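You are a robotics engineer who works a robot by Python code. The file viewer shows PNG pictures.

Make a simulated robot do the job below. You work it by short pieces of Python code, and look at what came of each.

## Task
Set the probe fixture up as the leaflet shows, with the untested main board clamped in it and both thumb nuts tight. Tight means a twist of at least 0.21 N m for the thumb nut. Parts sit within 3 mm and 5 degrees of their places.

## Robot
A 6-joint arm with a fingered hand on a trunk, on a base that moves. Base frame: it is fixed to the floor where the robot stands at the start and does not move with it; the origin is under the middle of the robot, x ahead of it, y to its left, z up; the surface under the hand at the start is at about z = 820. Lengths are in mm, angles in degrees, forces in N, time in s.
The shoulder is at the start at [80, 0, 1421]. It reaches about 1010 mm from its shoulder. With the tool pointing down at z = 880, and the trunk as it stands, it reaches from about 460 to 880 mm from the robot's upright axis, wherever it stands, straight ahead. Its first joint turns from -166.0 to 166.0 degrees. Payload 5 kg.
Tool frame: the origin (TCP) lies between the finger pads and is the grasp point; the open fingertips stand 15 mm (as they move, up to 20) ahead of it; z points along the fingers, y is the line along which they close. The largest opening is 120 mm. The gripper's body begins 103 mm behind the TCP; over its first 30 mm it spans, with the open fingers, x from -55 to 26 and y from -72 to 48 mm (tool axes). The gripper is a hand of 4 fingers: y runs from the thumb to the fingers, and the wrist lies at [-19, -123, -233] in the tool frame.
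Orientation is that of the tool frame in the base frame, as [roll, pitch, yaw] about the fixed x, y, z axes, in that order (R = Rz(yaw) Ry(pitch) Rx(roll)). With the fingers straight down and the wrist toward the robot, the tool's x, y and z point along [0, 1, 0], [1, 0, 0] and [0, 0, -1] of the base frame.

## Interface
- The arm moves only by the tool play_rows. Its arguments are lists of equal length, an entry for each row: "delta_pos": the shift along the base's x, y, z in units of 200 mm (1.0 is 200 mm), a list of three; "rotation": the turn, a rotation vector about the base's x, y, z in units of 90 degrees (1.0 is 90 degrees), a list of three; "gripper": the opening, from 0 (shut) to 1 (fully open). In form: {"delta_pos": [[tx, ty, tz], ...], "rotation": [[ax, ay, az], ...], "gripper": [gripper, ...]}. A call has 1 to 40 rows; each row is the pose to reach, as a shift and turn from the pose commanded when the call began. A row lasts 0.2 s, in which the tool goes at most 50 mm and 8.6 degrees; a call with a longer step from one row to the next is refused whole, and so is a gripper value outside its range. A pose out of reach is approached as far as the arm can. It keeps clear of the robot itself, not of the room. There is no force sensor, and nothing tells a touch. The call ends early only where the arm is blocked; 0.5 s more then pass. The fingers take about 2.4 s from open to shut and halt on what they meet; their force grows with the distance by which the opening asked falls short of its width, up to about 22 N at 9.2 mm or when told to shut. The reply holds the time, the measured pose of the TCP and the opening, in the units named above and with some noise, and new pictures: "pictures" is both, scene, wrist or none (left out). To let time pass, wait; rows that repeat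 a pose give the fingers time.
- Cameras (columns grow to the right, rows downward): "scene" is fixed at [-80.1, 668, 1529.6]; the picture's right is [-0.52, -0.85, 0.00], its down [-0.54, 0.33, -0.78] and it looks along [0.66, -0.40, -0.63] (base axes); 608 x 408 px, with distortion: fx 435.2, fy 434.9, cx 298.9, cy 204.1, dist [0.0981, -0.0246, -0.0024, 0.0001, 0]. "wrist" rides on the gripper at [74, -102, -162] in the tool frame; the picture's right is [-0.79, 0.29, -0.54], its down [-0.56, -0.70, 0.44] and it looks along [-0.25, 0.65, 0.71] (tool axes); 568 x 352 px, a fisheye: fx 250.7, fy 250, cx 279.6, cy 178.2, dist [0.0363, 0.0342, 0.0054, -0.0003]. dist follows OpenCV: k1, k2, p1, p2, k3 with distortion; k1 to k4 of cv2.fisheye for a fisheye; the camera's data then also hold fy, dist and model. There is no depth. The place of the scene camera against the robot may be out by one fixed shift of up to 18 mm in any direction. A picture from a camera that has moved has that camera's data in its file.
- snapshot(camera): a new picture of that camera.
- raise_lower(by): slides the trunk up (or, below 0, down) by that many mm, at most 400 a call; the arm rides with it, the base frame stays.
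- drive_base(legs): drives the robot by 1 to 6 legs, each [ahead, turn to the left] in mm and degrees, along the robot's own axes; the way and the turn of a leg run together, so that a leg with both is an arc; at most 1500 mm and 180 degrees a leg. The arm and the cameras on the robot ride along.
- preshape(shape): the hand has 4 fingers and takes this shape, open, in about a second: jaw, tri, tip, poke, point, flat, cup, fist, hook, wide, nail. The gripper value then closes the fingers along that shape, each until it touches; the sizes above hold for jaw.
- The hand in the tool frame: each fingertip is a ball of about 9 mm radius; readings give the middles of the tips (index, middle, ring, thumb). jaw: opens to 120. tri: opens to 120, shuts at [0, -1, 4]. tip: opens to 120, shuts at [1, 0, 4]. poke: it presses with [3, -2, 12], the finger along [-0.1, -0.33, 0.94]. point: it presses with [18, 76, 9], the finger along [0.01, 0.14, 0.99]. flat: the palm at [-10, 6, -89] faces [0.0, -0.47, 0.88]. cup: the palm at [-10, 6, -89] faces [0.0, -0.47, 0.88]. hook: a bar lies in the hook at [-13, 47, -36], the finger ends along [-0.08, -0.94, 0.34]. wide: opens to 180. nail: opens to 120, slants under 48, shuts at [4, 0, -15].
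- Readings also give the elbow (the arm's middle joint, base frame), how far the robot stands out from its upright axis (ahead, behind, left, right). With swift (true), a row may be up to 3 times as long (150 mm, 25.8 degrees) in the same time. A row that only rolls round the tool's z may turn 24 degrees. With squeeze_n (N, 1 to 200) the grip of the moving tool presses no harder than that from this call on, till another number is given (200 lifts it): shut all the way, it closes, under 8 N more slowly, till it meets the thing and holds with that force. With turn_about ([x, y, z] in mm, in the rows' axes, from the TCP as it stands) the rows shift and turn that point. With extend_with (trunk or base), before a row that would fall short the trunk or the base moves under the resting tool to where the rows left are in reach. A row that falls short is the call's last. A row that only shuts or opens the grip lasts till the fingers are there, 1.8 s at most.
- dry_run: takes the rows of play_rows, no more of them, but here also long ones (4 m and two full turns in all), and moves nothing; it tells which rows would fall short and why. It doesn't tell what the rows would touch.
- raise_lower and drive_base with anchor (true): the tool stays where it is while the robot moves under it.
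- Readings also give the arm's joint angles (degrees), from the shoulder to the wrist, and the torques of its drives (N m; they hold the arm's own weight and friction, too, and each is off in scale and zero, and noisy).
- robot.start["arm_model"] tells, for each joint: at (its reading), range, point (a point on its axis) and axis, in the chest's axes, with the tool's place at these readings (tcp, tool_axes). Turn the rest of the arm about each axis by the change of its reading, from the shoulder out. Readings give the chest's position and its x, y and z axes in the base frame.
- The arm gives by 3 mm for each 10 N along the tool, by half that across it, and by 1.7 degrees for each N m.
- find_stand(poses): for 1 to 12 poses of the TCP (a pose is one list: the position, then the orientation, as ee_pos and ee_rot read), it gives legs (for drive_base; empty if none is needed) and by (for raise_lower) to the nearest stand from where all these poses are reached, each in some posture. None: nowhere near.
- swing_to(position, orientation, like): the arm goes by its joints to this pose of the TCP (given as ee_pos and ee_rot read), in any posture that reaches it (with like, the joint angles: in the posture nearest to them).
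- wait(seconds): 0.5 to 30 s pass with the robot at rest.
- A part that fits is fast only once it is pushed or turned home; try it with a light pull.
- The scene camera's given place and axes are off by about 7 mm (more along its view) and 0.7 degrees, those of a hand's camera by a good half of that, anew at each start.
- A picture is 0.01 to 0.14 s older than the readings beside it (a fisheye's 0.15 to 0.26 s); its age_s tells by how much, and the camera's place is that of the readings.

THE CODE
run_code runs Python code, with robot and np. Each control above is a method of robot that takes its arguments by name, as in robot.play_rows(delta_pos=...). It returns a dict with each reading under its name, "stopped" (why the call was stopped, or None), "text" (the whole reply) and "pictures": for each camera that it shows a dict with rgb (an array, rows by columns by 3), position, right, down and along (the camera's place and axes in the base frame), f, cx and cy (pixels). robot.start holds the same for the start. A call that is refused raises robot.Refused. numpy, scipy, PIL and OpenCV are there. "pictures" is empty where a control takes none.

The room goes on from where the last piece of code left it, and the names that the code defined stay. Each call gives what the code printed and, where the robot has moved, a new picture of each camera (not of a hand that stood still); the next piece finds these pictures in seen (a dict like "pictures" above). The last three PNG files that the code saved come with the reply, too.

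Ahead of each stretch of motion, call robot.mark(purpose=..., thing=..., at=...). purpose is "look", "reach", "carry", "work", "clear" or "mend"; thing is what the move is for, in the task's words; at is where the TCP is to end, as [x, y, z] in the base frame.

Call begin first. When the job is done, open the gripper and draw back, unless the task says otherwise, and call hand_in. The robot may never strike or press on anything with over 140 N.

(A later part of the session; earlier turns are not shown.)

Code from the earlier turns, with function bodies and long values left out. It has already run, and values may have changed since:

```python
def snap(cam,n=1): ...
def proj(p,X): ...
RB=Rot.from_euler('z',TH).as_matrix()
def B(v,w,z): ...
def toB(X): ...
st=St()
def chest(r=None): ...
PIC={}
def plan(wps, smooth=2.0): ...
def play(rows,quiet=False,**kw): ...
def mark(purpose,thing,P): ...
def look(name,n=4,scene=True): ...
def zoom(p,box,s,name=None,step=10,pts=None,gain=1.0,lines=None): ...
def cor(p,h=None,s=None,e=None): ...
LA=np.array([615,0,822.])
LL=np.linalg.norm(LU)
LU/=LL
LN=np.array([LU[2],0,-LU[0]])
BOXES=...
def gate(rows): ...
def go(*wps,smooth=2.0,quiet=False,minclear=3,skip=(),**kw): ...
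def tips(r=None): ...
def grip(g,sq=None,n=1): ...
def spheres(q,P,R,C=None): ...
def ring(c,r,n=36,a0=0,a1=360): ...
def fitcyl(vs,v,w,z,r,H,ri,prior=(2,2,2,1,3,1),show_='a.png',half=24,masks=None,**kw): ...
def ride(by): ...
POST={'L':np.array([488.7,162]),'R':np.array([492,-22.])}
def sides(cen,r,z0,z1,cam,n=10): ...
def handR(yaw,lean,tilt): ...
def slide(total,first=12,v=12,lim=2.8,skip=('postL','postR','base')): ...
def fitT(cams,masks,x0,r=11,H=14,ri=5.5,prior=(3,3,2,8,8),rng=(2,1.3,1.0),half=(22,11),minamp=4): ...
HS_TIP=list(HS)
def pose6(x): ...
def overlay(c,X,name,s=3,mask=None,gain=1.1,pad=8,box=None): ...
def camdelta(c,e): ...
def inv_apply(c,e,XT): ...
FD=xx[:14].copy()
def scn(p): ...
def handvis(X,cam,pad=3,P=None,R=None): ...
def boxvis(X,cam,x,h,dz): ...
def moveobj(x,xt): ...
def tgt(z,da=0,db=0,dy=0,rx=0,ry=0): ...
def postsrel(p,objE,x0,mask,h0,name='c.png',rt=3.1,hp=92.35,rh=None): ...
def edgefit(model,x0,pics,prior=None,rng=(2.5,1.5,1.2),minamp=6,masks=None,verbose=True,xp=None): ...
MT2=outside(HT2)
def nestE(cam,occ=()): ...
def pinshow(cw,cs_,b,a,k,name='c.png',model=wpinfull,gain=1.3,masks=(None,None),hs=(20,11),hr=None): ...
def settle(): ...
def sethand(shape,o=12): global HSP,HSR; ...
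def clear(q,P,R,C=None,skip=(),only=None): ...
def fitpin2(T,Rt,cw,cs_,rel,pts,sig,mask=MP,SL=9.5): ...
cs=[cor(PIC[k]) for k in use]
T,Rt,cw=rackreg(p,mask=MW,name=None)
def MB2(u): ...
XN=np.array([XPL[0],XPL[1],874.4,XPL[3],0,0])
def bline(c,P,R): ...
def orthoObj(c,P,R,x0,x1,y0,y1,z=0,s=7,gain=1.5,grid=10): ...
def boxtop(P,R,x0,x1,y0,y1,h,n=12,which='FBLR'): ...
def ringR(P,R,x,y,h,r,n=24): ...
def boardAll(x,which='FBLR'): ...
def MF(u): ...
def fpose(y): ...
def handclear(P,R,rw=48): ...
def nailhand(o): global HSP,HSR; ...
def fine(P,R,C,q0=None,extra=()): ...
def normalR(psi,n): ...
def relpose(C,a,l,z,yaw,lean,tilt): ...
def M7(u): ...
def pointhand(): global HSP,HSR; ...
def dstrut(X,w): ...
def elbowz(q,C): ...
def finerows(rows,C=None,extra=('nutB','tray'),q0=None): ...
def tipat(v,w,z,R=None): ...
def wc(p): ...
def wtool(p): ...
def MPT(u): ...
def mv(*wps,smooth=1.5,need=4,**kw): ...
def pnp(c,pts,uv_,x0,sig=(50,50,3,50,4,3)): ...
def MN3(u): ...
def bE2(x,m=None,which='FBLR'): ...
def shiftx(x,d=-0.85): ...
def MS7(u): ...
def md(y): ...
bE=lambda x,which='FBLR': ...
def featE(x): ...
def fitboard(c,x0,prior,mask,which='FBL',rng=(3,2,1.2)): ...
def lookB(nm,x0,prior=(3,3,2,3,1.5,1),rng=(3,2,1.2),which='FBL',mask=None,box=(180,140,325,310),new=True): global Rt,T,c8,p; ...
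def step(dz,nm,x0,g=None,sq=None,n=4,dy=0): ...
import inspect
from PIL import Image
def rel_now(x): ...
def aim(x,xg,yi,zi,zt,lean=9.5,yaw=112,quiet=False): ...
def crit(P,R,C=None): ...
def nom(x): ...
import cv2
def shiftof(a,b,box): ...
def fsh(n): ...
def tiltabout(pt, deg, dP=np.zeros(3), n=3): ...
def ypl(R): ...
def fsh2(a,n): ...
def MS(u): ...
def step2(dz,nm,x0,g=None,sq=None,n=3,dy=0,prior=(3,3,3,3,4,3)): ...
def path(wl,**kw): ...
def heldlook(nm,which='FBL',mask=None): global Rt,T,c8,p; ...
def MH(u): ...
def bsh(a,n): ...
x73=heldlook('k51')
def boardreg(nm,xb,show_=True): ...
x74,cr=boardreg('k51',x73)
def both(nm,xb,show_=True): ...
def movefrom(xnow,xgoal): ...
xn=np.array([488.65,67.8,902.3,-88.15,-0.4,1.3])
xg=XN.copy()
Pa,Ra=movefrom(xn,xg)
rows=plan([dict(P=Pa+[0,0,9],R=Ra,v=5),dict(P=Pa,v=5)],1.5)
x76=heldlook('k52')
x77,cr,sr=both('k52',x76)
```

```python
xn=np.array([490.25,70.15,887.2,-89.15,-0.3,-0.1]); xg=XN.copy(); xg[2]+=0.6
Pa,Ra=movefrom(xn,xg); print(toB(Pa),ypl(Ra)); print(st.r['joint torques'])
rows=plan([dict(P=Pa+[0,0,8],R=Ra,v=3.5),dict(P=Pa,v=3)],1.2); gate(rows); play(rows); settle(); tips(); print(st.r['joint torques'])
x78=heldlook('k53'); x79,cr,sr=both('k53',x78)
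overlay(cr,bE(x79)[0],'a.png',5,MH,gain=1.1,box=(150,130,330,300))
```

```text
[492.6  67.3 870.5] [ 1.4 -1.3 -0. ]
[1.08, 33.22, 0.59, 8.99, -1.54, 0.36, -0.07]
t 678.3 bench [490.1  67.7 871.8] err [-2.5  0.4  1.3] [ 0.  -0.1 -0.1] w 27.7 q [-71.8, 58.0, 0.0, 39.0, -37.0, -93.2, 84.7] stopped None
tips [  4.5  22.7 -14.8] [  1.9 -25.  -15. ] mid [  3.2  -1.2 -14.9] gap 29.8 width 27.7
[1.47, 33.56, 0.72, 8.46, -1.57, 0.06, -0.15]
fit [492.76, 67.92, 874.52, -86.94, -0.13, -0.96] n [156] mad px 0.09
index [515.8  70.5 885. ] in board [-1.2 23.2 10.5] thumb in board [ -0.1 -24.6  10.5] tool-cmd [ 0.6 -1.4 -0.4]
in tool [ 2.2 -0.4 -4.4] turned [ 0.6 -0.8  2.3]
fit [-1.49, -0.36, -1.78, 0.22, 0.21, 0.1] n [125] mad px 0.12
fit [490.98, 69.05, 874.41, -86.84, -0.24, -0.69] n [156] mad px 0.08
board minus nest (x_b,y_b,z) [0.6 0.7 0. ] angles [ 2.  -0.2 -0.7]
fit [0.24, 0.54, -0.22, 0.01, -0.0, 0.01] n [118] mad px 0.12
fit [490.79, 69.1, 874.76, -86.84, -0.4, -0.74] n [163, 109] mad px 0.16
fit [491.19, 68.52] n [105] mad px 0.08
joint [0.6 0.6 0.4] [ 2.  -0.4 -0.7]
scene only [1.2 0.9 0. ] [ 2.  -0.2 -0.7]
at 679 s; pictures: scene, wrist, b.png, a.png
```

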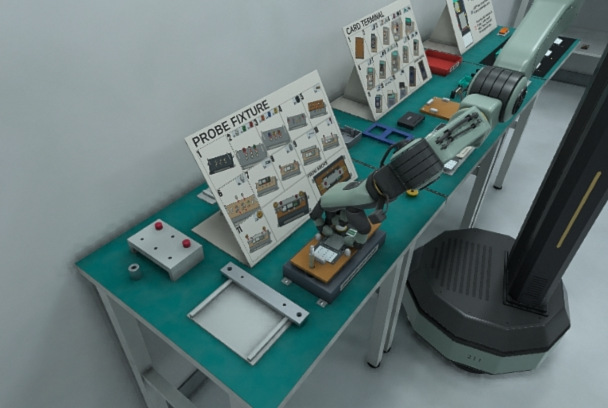

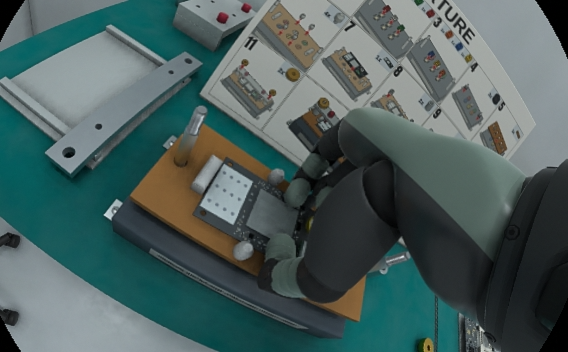

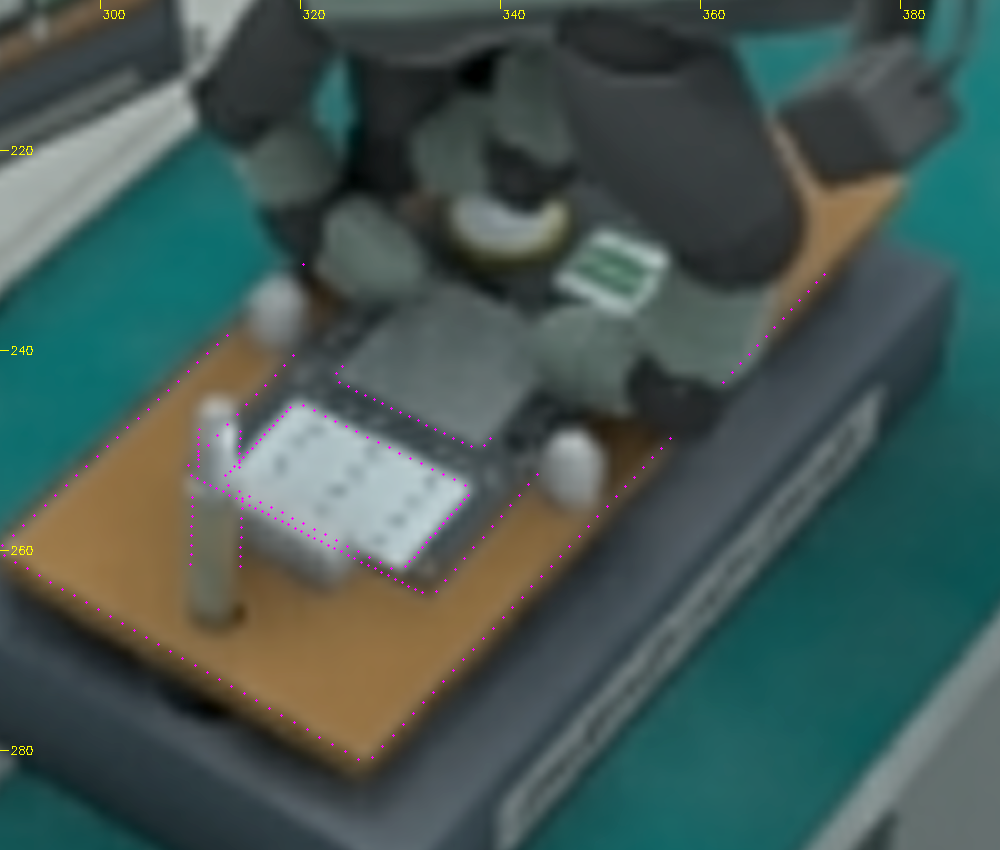

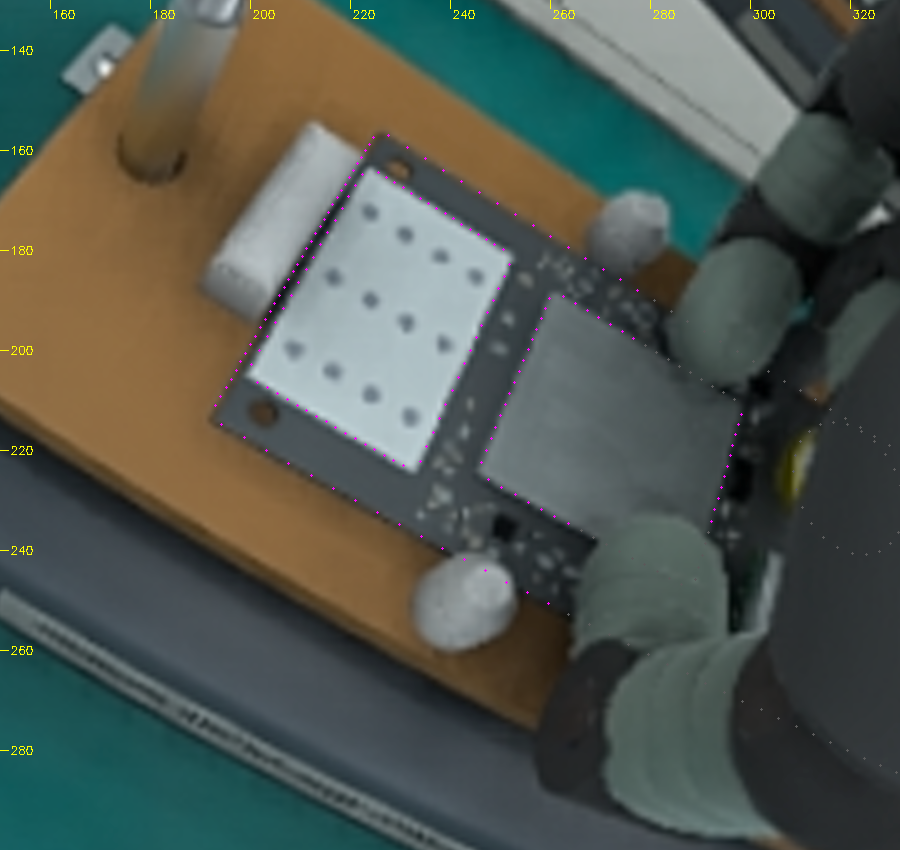

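```python
P0=st.P.copy(); R0=st.R.copy()
mark('clear','main board',P0+[0,0,14])
play([(P0+[0,0,-0.3],R0,0.3),(P0,R0,44/120),(P0+[0,0,1.5],R0,44/120),(P0+[0,0,6],R0,44/120),(P0+[0,0,14],R0,44/120)]); settle(); tips()
p=look('k54',8); c8=wc(p); T,Rt=wtool(p)
x80,cr,sr=both('k54',np.r_[490.8,69.2,874.5,-87,0,0])
overlay(cr,bE(x80)[0],'a.png',5,MH,gain=1.1,box=(150,130,330,300))
```

```text
t 681.4 bench [489.4  68.1 886. ] err [-3.2  0.9  1.5] [ 0.  -0.1 -0.1] w 41.7 q [-71.9, 58.2, 0.0, 40.8, -37.1, -94.8, 83.6] stopped None
tips [  3.3  30.5 -14.1] [  3.  -31.9 -15.6] mid [  3.1  -0.7 -14.8] gap 44.4 width 41.7
fit [-0.15, 0.42, -1.22, 0.16, 0.19, 0.03] n [116] mad px 0.14
fit [491.28, 69.14, 872.91, -87.26, 0.5, 0.22] n [178] mad px 0.08
board minus nest (x_b,y_b,z) [ 0.5  1.  -1.5] angles [1.6 0.5 0.2]
fit [0.12, 0.5, -0.21, 0.01, -0.0, 0.01] n [125] mad px 0.13
fit [491.12, 69.16, 873.22, -87.25, 0.32, 0.2] n [176, 113] mad px 0.14
fit [491.43, 68.66] n [112] mad px 0.17
joint [ 0.5  0.9 -1.2] [1.6 0.3 0.2]
scene only [ 1.   1.2 -1.5] [1.6 0.5 0.2]
at 682 s; pictures: scene, wrist, b.png, a.png
```

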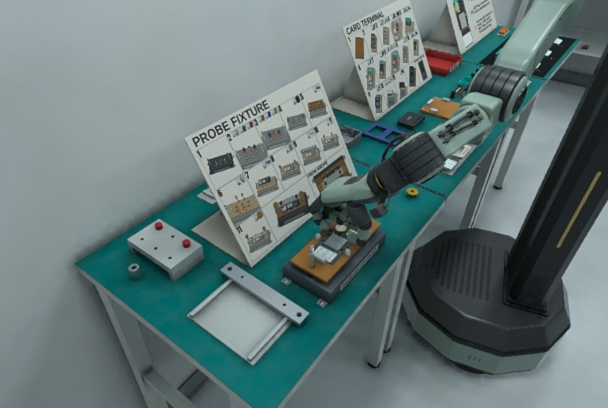

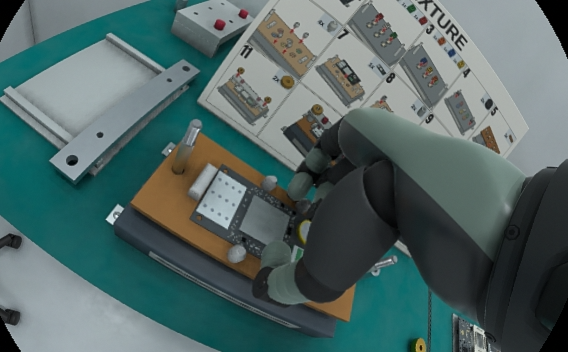

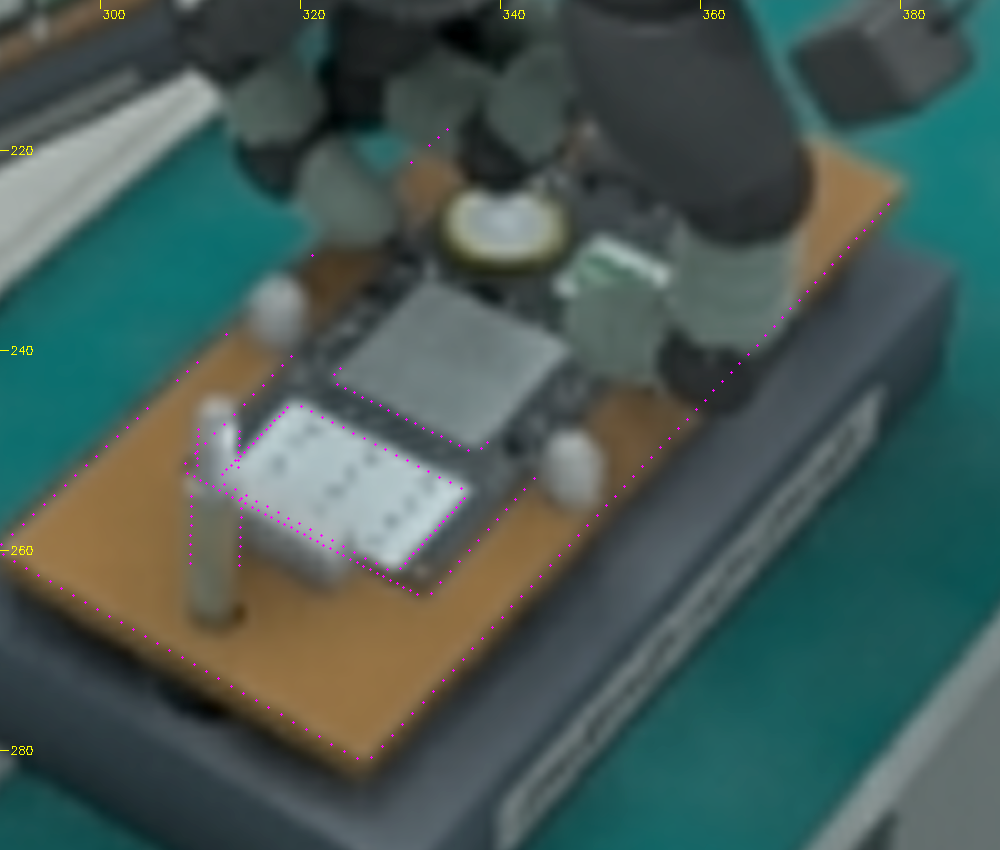

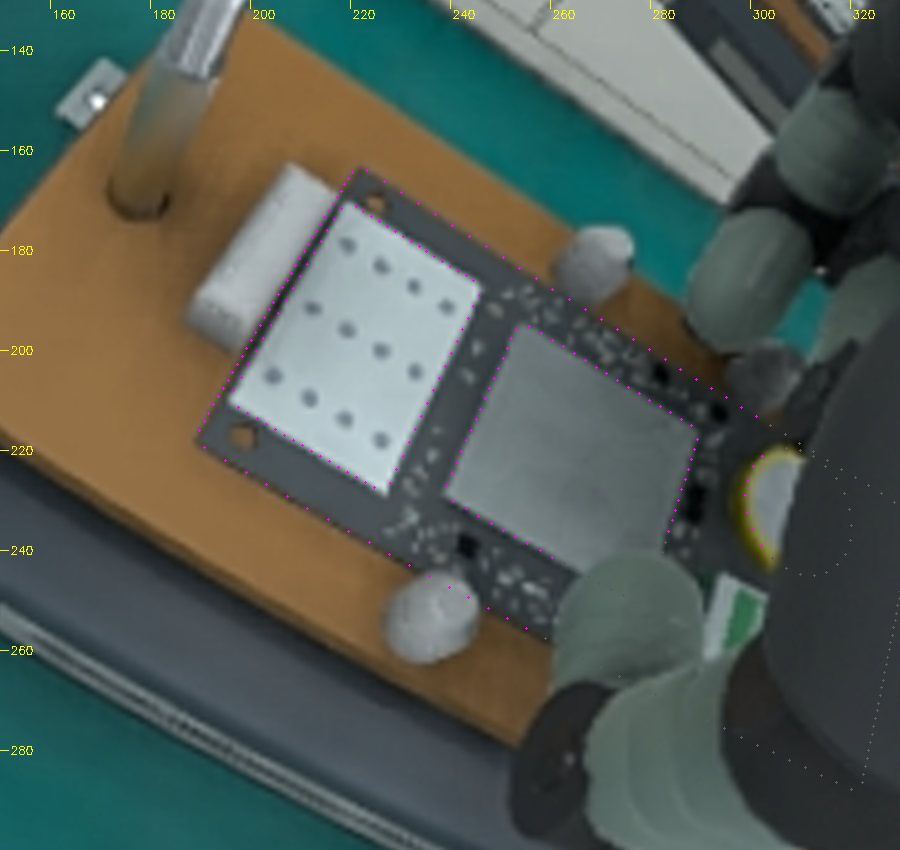

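```python
BOXES['board']=([458,3,872],[523,136,881])
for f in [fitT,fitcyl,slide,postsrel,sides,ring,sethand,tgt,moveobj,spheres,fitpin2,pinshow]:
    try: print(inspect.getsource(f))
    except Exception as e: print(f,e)
print(POST,FD,HS_TIP)
for k in list(PIC.keys()):
    q_=PIC[k]
    try:
        if 250<q_['r']['time_s']<330: r=q_['r']; print(k,r['time_s'],r['shape'],toB(q_['cmd'][0]).round(1),ypl(q_['cmd'][1]),'w',r['gripper_width'],np.array(r['fingertips'])[[0,1,3]].ravel())
    except Exception as e: pass
```

```text
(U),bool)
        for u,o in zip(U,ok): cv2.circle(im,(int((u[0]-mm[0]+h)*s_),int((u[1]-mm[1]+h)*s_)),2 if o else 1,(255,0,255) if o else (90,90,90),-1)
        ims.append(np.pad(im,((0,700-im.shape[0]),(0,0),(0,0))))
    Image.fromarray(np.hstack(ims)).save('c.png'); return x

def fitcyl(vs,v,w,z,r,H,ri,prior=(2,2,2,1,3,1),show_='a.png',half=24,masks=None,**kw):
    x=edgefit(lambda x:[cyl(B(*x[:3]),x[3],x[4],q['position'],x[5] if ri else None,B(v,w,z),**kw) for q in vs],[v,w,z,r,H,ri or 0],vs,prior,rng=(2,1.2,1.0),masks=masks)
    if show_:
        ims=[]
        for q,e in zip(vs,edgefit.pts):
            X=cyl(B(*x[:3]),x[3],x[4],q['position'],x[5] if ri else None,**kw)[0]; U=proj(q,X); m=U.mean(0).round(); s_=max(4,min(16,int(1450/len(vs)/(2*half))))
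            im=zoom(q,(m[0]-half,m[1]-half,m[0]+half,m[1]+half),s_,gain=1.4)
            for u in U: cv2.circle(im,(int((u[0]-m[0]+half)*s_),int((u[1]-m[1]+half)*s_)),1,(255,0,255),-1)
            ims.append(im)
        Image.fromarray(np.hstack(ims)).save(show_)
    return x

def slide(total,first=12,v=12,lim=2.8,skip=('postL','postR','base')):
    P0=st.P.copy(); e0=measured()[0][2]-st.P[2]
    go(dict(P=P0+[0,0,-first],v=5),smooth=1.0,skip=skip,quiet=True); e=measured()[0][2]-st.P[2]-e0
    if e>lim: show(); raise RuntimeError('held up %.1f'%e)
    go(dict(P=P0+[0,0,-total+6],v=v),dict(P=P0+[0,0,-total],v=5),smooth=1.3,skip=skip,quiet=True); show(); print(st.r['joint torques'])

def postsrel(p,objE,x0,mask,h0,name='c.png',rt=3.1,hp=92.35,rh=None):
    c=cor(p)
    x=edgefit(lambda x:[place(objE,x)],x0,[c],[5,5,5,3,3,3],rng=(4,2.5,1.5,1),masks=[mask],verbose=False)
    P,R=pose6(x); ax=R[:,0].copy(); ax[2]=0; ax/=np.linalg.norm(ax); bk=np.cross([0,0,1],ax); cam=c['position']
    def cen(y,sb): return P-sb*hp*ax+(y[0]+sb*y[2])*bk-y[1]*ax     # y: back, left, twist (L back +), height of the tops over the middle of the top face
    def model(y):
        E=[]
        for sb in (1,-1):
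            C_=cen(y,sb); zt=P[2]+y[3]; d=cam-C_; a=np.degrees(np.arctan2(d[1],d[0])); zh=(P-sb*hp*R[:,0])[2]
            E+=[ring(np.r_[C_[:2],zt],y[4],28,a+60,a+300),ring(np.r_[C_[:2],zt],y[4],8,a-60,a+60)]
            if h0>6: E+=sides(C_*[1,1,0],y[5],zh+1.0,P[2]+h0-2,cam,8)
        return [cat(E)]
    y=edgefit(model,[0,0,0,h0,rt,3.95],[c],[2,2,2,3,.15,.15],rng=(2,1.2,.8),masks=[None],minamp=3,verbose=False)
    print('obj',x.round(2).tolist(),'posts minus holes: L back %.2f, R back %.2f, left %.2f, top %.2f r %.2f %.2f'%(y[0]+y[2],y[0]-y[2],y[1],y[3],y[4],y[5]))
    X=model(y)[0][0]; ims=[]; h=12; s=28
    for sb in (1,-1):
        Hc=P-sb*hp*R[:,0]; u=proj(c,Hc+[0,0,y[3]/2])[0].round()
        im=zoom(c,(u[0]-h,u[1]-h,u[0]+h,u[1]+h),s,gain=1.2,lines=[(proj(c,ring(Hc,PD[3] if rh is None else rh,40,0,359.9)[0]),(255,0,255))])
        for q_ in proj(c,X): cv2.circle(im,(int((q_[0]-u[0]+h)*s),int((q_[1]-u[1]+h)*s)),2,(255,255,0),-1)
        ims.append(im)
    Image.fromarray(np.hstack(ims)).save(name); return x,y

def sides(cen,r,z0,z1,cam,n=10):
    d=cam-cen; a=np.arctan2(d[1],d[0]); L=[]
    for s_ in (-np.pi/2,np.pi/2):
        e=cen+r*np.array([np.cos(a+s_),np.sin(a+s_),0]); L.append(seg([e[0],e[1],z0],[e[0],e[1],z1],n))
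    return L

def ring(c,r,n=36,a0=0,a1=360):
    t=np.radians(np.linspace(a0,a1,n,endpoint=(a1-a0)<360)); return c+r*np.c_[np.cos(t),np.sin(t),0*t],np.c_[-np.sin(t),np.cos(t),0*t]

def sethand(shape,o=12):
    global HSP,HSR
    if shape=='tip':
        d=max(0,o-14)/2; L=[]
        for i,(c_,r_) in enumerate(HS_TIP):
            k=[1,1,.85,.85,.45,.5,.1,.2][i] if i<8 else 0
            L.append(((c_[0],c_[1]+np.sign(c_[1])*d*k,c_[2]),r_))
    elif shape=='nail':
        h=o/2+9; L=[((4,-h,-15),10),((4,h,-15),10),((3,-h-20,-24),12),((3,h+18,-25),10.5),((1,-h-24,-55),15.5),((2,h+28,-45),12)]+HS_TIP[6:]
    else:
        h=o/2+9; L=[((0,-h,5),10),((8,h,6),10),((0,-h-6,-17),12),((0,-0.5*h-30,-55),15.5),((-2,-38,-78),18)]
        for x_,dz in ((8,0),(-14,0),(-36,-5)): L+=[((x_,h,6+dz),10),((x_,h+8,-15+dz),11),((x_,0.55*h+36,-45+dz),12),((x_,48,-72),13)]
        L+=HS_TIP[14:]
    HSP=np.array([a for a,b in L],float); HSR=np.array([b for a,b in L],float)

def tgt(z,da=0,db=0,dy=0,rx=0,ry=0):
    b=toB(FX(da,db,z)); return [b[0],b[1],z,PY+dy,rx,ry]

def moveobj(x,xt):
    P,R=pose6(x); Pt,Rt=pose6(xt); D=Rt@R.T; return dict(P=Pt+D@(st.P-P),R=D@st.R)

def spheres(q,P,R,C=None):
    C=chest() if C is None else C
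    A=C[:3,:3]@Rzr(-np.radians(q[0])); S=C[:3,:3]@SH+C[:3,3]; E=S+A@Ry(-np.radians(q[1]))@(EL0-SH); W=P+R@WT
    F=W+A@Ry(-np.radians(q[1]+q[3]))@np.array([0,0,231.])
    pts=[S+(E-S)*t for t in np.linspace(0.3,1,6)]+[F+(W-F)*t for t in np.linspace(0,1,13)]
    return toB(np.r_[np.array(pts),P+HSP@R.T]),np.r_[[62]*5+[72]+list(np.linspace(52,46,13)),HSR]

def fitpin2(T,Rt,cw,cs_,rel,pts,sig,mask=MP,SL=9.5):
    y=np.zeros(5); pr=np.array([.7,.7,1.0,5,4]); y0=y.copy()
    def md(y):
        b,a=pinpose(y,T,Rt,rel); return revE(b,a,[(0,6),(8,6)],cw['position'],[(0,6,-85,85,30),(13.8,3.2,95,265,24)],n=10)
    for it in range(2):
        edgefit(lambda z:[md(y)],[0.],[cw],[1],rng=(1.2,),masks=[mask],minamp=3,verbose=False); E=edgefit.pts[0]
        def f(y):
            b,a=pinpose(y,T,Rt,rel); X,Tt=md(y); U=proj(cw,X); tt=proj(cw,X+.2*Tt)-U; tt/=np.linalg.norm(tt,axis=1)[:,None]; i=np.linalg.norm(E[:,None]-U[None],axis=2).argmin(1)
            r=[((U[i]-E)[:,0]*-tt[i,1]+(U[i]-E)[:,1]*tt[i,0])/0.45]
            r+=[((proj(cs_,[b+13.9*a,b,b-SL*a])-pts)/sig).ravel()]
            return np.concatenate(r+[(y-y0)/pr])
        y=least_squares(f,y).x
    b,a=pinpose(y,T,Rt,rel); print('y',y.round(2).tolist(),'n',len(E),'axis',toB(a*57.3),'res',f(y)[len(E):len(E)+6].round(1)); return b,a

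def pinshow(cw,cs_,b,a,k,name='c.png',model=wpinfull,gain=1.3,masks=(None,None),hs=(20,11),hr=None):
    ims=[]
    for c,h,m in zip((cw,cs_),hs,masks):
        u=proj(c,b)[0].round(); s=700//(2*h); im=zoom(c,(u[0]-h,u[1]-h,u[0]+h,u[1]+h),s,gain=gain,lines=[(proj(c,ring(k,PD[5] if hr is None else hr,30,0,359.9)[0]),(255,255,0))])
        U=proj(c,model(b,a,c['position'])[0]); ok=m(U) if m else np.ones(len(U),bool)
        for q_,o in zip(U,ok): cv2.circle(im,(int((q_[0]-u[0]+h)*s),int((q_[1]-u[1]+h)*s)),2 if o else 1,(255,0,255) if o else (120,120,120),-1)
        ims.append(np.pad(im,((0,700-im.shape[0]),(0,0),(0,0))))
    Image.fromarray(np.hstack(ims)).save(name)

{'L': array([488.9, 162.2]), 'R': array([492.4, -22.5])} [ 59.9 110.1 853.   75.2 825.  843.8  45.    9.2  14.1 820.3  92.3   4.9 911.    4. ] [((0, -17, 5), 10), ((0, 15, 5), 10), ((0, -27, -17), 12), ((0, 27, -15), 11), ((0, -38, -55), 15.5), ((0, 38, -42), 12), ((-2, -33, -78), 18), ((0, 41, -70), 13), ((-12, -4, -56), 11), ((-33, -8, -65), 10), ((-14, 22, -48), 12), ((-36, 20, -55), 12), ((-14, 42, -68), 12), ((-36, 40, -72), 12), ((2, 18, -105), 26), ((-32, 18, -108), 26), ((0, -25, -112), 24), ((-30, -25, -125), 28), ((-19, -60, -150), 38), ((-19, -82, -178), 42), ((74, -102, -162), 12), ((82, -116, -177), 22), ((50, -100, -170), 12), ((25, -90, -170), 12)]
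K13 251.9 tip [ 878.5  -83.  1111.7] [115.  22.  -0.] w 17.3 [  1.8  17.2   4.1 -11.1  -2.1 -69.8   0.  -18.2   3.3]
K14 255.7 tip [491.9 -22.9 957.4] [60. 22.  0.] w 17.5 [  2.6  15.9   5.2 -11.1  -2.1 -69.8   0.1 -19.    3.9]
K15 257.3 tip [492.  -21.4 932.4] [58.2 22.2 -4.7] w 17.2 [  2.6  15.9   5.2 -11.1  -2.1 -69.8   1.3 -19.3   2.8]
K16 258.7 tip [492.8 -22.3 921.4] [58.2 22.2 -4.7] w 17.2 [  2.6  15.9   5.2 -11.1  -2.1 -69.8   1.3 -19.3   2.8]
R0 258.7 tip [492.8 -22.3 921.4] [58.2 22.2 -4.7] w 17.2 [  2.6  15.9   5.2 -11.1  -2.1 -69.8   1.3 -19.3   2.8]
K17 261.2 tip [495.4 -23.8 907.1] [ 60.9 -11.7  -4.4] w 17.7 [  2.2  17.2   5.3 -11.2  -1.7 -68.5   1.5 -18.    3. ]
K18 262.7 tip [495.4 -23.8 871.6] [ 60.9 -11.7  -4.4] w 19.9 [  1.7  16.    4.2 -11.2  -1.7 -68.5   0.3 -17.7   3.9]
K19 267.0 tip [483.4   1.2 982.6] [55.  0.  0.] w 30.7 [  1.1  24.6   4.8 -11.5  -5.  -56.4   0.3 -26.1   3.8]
at 682 s; pictures: none, as the robot has not moved
```

```python
for k in list(PIC.keys()):
    q_=PIC[k]
    try:
        if k[0]=='K': r=q_['r']; print(k,r['time_s'],r['shape'],toB(q_['cmd'][0]).round(1),ypl(q_['cmd'][1]),'w',r['gripper_width'],np.array(r['fingertips'])[[0,3]].ravel())
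    except Exception as e: pass
s=scn(PIC['k54']); print(proj(s,np.array([B(536,-91,835)])))
for nm in ('k47','k49','k50','k51','k54'): print(nm,proj(wc(PIC[nm]),np.array([B(536,-91,835)])))
```

```text
K1 202.6 tip [ 553.  -186.5  866. ] [-50.  -8.   0.] w 36.6 [  0.8  27.8   5.6   0.  -28.4   3. ]
K2 205.7 tip [ 550.2 -185.4  836. ] [-50.  -8.  -0.] w 15.3 [  1.8  15.2   5.1  -0.6 -19.    3.4]
K3 209.2 tip [488.4 162.7 957.8] [-75.  -8.   0.] w 17.9 [  1.8  15.2   5.1  -0.6 -19.    3.4]
K4 210.7 tip [486.8 164.3 933.8] [-75.  -8.  -0.] w 17.9 [  1.8  15.2   5.1  -0.6 -19.    3.4]
K5 211.9 tip [486.8 164.3 921.8] [-75.  -8.   0.] w 18.8 [  1.8  15.2   5.1  -0.6 -19.    3.4]
K6 213.9 tip [486.8 164.3 921.8] [-75.  -8.   0.] w 19.0 [  1.9  15.1   3.6   0.4 -20.2   3.2]
K7 215.3 tip [486.2 163.2 920.8] [-75.  -8.  -0.] w 16.4 [  2.7  16.1   5.6   0.9 -18.    2.9]
K8 217.9 tip [486.2 163.2 872.3] [-75.  -8.  -0.] w 17.0 [  2.7  16.1   5.6   0.9 -18.    2.9]
K9 221.0 tip [486.2 163.2 958.3] [-75.  -8.   0.] w 33.3 [  1.3  25.5   5.3   0.3 -24.6   2.6]
K10 241.3 tip [ 878.  -90. 1125.] [115.  22.   0.] w 36.8 [  0.   27.    5.6  -0.2 -27.4   2.9]
K11 244.8 tip [878. -90. 863.] [115.  22.   0.] w 36.8 [  0.   27.    5.6  -0.2 -27.4   2.9]
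K12 247.9 tip [878.5 -83.  836.7] [115.  22.  -0.] w 19.4 [  1.8  17.2   4.1   0.  -18.2   3.3]
K13 251.9 tip [ 878.5  -83.  1111.7] [115.  22.  -0.] w 17.3 [  1.8  17.2   4.1   0.  -18.2   3.3]
K14 255.7 tip [491.9 -22.9 957.4] [60. 22.  0.] w 17.5 [  2.6  15.9   5.2   0.1 -19.    3.9]
K15 257.3 tip [492.  -21.4 932.4] [58.2 22.2 -4.7] w 17.2 [  2.6  15.9   5.2   1.3 -19.3   2.8]
K16 258.7 tip [492.8 -22.3 921.4] [58.2 22.2 -4.7] w 17.2 [  2.6  15.9   5.2   1.3 -19.3   2.8]
K17 261.2 tip [495.4 -23.8 907.1] [ 60.9 -11.7  -4.4] w 17.7 [  2.2  17.2   5.3   1.5 -18.    3. ]
K18 262.7 tip [495.4 -23.8 871.6] [ 60.9 -11.7  -4.4] w 19.9 [  1.7  16.    4.2   0.3 -17.7   3.9]
K19 267.0 tip [483.4   1.2 982.6] [55.  0.  0.] w 30.7 [  1.1  24.6   4.8   0.3 -26.1   3.8]
[[358.2 208.1]]
k47 [[64.  35.2]]
k49 [[64.5 35.6]]
k50 [[334.6 278.1]]
k51 [[360.9 270.9]]
k54 [[367.  269.4]]
at 682 s; pictures: none, as the robot has not moved
```

```python
sethand('nail',44)
RG=handR(15,-8,-2.5)
mark('reach','grey spacer',B(536,-91,843))
go(dict(P=B(494,58,935)),dict(P=B(508,-10,958),R=handR(8,-4,-1)),dict(P=B(534,-91,915),R=RG),dict(P=B(536,-92,893)),smooth=2.0,skip=('board','nest'))
r=robot.preshape(shape='tip'); st.r=r; st.g=1.0; sethand('tip',120); settle(); tips()
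p=look('g1',8); cw=wc(p); cs=scn(p); T,Rt=wtool(p); print(toB(T-p['cmd'][0]))
xg=fitcyl([cw,cs],536,-91,849,10,30,5.5,half=22); print(xg)
```

```text
rows 8 ik err 0 joint margin 6.5 max dq 15.3 q end [ -65.4   25.1    0.   104.   -34.1 -102.5   54.9] 
  near: {'postR': (20.2, 19, 4), 'neigh': (-5.2, 5, 7), 'wpBR': (16.0, 20, 0), 'wpFL': (17.0, 19, 0), 'wpBL': (16.7, 20, 0), 'wpFR': (16.1, 19, 0)}
Traceback (most recent call last):
  File "code417", line 4, in <module>
    go(dict(P=B(494,58,935)),dict(P=B(508,-10,958),R=handR(8,-4,-1)),dict(P=B(534,-91,915),R=RG),dict(P=B(536,-92,893)),smooth=2.0,skip=('board','nest'))
    ~~^^^^^^^^^^^^^^^^^^^^^^^^^^^^^^^^^^^^^^^^^^^^^^^^^^^^^^^^^^^^^^^^^^^^^^^^^^^^^^^^^^^^^^^^^^^^^^^^^^^^^^^^^^^^^^^^^^^^^^^^^^^^^^^^^^^^^^^^^^^^^^^^^^^
  File "code13", line 49, in go
    if bad: raise RuntimeError('too near: %s'%bad)
            ^^^^^^^^^^^^^^^^^^^^^^^^^^^^^^^^^^^^^^
RuntimeError: too near: {'neigh': (-5.2, 5, 7)}
at 682 s; pictures: scene, wrist
```

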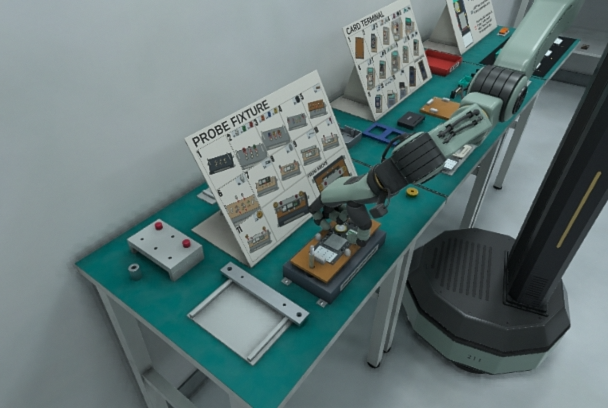

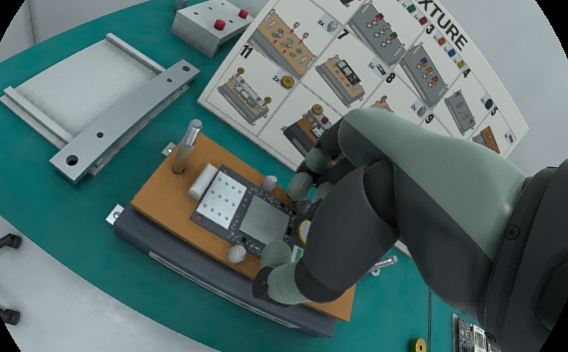

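```python
sethand('tip',34)
for cz in (1340,1360,1385,1410):
    C=chest(); C[2,3]=cz; out=[]
    for P_,R_ in ((B(536,-91,843),RG),(B(492.4,-22.5,965),RG),(B(492.4,-22.5,896),RG),(B(865.5,-170.5,832),handR(92,3,-3)),(B(865.5,-170.5,832),handR(80,3,-3))):
        a=fine(P_,R_,C,q0=np.array([-60,20,0,100,-30,-100,50.]),extra=()); cl=clear(a[3],P_,R_,C); out.append('%s %s n%.0f e%d q4 %d q6 %d'%(round(float(a[0])),a[1],cl['neigh'][0],elbowz(a[3],C)[2],a[3][3],a[3][5]))
    print(cz,' | '.join(out))
```

```text
1340 46 leaf n30 e967 q4 94 q6 -89 | 144 leaf n87 e1025 q4 90 q6 -101 | 109 leaf n71 e1007 q4 85 q6 -93 | 16 wall n102 e1054 q4 57 q6 -73 | 22 wall n86 e1033 q4 64 q6 -70
1360 46 leaf n46 e985 q4 91 q6 -86 | 144 leaf n101 e1039 q4 89 q6 -99 | 109 leaf n87 e1024 q4 83 q6 -91 | 16 wall n116 e1074 q4 53 q6 -70 | 22 wall n102 e1052 q4 61 q6 -67
1385 46 leaf n68 e1008 q4 88 q6 -83 | 144 leaf n119 e1057 q4 87 q6 -96 | 109 leaf n107 e1045 q4 80 q6 -88 | 17 wall n122 e1101 q4 48 q6 -66 | 22 wall n119 e1078 q4 57 q6 -63
1410 46 leaf n91 e1032 q4 84 q6 -79 | 144 leaf n138 e1077 q4 85 q6 -93 | 109 leaf n128 e1067 q4 77 q6 -85 | 18 wall n122 e1132 q4 42 q6 -62 | 22 wall n129 e1105 q4 52 q6 -59
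at 682 s; pictures: none, as the robot has not moved
```

```python
sethand('nail',44)
mark('reach','grey spacer',B(536,-91,843))
ride(76)
go(dict(P=B(510,-20,960),R=handR(9,-5,-1.5)),dict(P=B(534,-88,925),R=RG),dict(P=B(537,-91,893)),smooth=2.0)
r=robot.preshape(shape='tip'); st.r=r; st.g=1.0; sethand('tip',120); settle(); tips()
p=look('g1',8); cw=wc(p); cs=scn(p); T,Rt=wtool(p); print(toB(T-p['cmd'][0]))
xg=fitcyl([cw,cs],536,-91,849,10,30,5.5,half=22); print(xg)
```

```text
t 683.5 bench [490.2  68.3 961.6] err [-2.4  1.   1.1] [-0.1 -0.  -0. ] w 42.1 q [-71.8, 58.3, 0.0, 41.1, -37.1, -95.2, 83.3] stopped None
chest z 1357.5
rows 7 ik err 0 joint margin 13.3 max dq 15.4 q end [-65.2  20.5   0.   97.6 -33.2 -93.3  60.9] 
  near: {'postR': (27.0, 19, 3)}
t 685.5 bench [533.6 -91.3 895.3] err [-3.4 -0.3  2.3] [-0.   0.  -0.1] w 42.1 q [-65.7, 20.7, 0.0, 97.6, -33.5, -93.7, 61.3] stopped None
tips [-0.5 68.2  2.5] [ -0.2 -70.    1.7] mid [-0.3 -0.9  2.1] gap 120.2 width 115.0
[-2.  -0.  -0.9]
fit [533.89, -89.09, 849.77, 10.02, 29.5, 5.04] n [73, 59] mad px 0.13
[533.9 -89.1 849.8  10.   29.5   5. ]
at 687 s; pictures: scene, wrist, a.png
```

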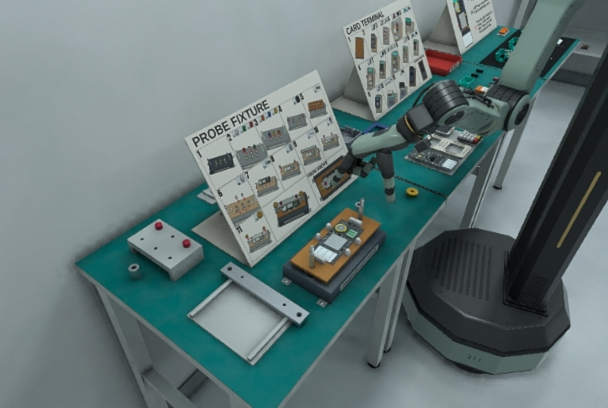

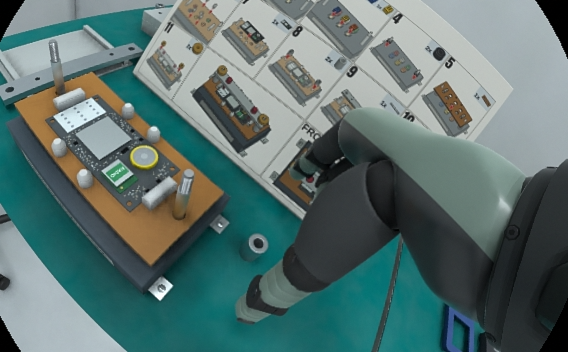

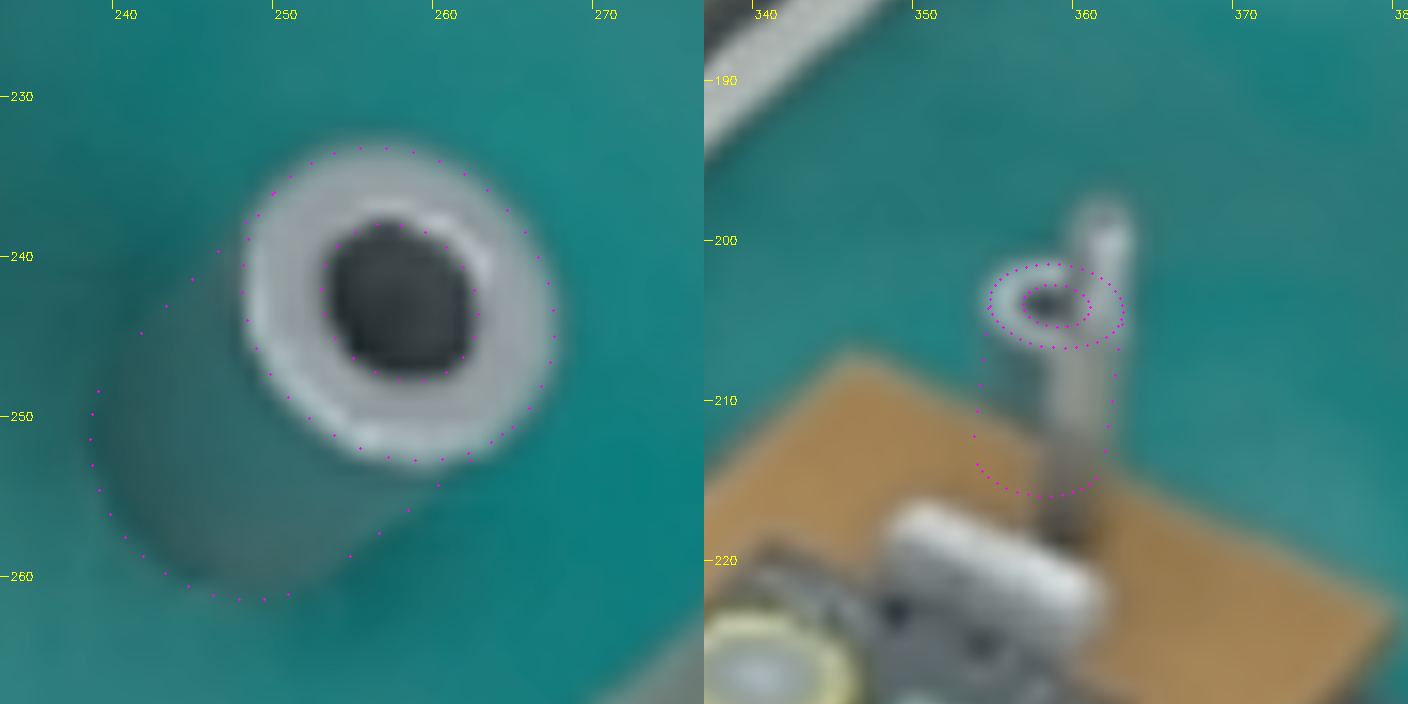

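```python
pp=look('g1b',24,scene=False); c=wc(pp)
Pn,Rn=pose6(np.r_[491,69.2,874.4,-87.3,0,0])
a=orthoObj(c,Pn,Rn,-70,70,-36,36,z=5,s=9,gain=1.1)
Image.fromarray(a).save('a.png')
print(LA,LU,LL)
def leafview(c,w0,w1,u0,u1,s=3.2):
    ws=w0-np.arange(int((w0-w1)*s))/s; us=u1-np.arange(int((u1-u0)*s))/s; W,U=np.meshgrid(ws,us)
    X=LA[None]*[1,0,1]+U.ravel()[:,None]*LU[None]+W.ravel()[:,None]*np.array([0,1,0.])+4*LN
    uv=proj(c,X@RB.T).astype(np.float32); return cv2.remap(c['rgb'],uv[:,0].reshape(W.shape),uv[:,1].reshape(W.shape),cv2.INTER_CUBIC)
Image.fromarray(leafview(c,215,-220,0,280)).save('b.png')
```

```text
[615.   0. 822.] [0.5 0.  0.9] 302.89932320822373
at 687 s; pictures: a.png, b.png
```

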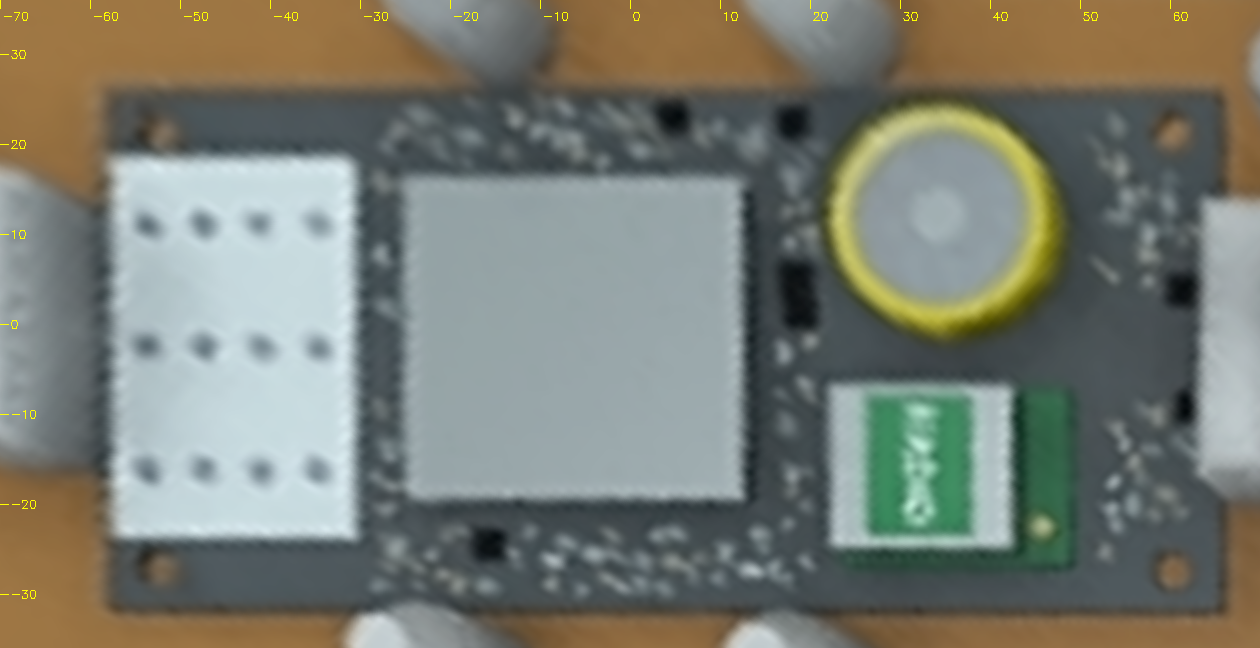

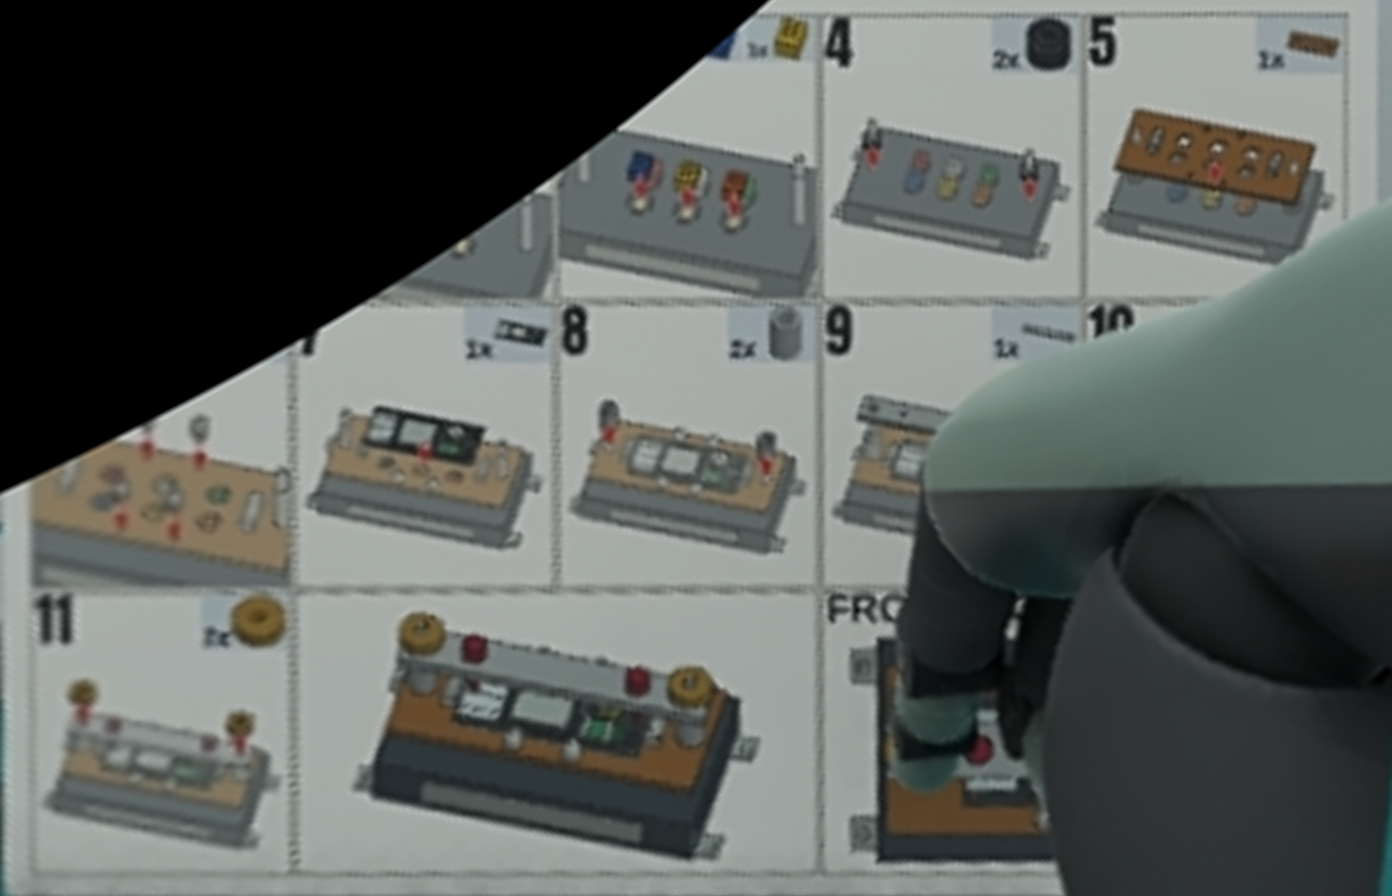

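```python
TM=np.array([0.9,-1.0,4.3]); off=T-p['cmd'][0]
Pg=B(xg[0],xg[1],840.8)-RG@TM-off; print(toB(Pg))
mark('reach','grey spacer',Pg)
sethand('tip',36)
go(dict(P=Pg+[0,0,30],g=0.5,n=4),dict(P=Pg+[0,0,14],g=0.3,n=2.5),dict(P=Pg,v=9),smooth=1.5,skip=('greyA',)); settle()
p=look('g2',6); cw=wc(p); T,Rt=wtool(p)
x_=fitcyl([cw],xg[0],xg[1],849.8,10,29.5,5.04,prior=(2,2,1,.1,.3,.1),half=30,masks=[MT2],foot=False,sides=False); print(x_,'in tool',Rt.T@(B(x_[0],x_[1],x_[2]-9)-T)); tips()
```

```text
[537.1 -90.3 845.8]
rows 10 ik err 0 joint margin 22.0 max dq 1.0 q end [-65.3  18.8   0.   91.9 -33.2 -87.1  65.1] 
  near: {'table': (29.1, 21, 9)}
t 689.4 bench [534.  -90.6 846.9] err [-3.1 -0.3  1.1] [-0.1 -0.1 -0.1] w 36.6 q [-65.6, 18.7, 0.0, 92.3, -33.5, -87.7, 65.2] stopped None
fit [533.63, -88.89, 849.75, 10.0, 29.5, 5.04] n [4] mad px 0.04
[533.6 -88.9 849.7  10.   29.5   5. ] in tool [ 1.3 -1.7  4.1]
tips [-0.1 26.8  4.6] [  0.  -27.5   2.5] mid [-0.1 -0.3  3.5] gap 36.3 width 38.2
at 690 s; pictures: scene, wrist, a.png
```

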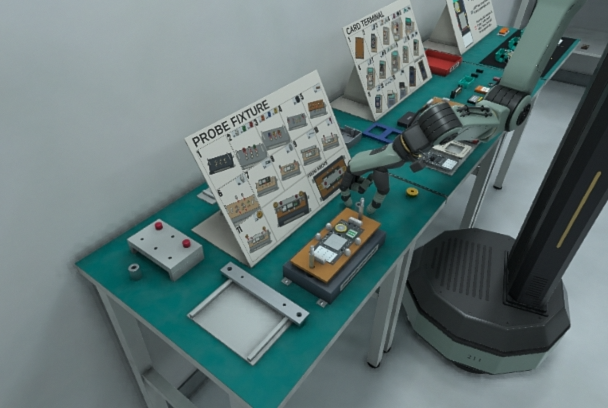

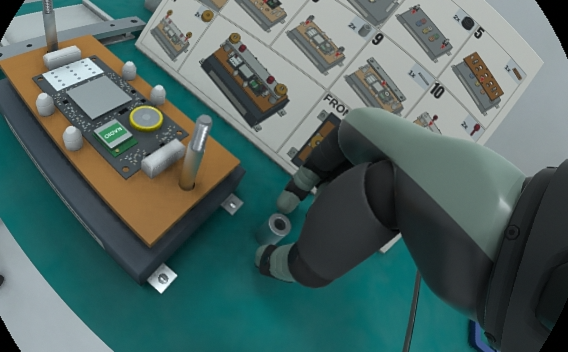

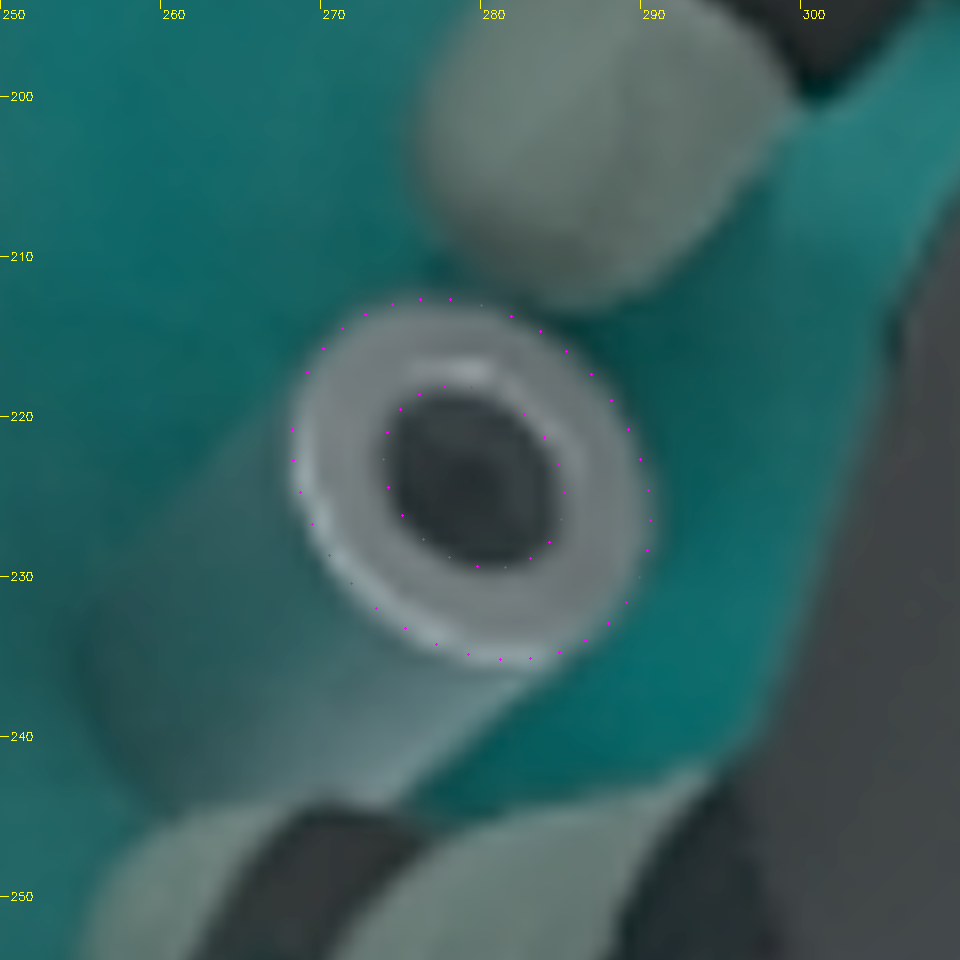

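```python
grip(0.0,sq=10); settle(); tips()
p=look('g3',6); cw=wc(p); T,Rt=wtool(p)
sethand('tip',20)
GP=Rt.T@(B(x_[0],x_[1],849.7)-T); print(GP)
Pp=B(492.4,-22.5,929.5+7+29.5)-RG@GP-off; print(toB(Pp))
mark('carry','grey spacer',Pp-[0,0,63])
go(dict(P=st.P+[0,0,30],v=20),dict(P=B(530,-80,950),v=35),dict(P=Pp+[0,0,8],v=35),dict(P=Pp,v=10),smooth=2,skip=('greyA',)); settle(); tips()
p=look('g4',10); cw=wc(p); cs=scn(p); T,Rt=wtool(p)
Image.fromarray(np.hstack([zoom(cw,(235,190,315,290),8,gain=1.2),zoom(cs,(340,165,380,215),16,gain=1.2)])).save('a.png')
```

```text
t 692.0 bench [534.2 -90.4 847. ] err [-2.9 -0.1  1.2] [ 0.  -0.1 -0.1] w 15.4 q [-65.6, 18.7, 0.0, 92.3, -33.5, -87.7, 65.2] stopped None
tips [ 2.3 14.9  5.2] [ -0.2 -18.4   3.5] mid [ 1.  -1.7  4.3] gap 15.4 width 15.5
[ 2.5 -1.3 -4.8]
[496.4 -23.8 961.8]
rows 9 ik err 0 joint margin 14.8 max dq 4.1 q end [-70.3  32.9   0.   89.2 -35.6 -99.1  62.3] 
  near: {'postR': (16.7, 19, 8), 'table': (34.1, 21, 0)}
t 694.7 bench [493.6 -23.4 963.5] err [-2.8  0.4  1.7] [-0.1 -0.1 -0.1] w 15.2 q [-70.6, 33.0, 0.0, 89.3, -35.9, -99.5, 62.4] stopped None
tips [ 2.3 14.9  5.2] [  0.8 -18.1   2.1] mid [ 1.5 -1.6  3.7] gap 15.2 width 15.0
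at 695 s; pictures: scene, wrist, a.png
```

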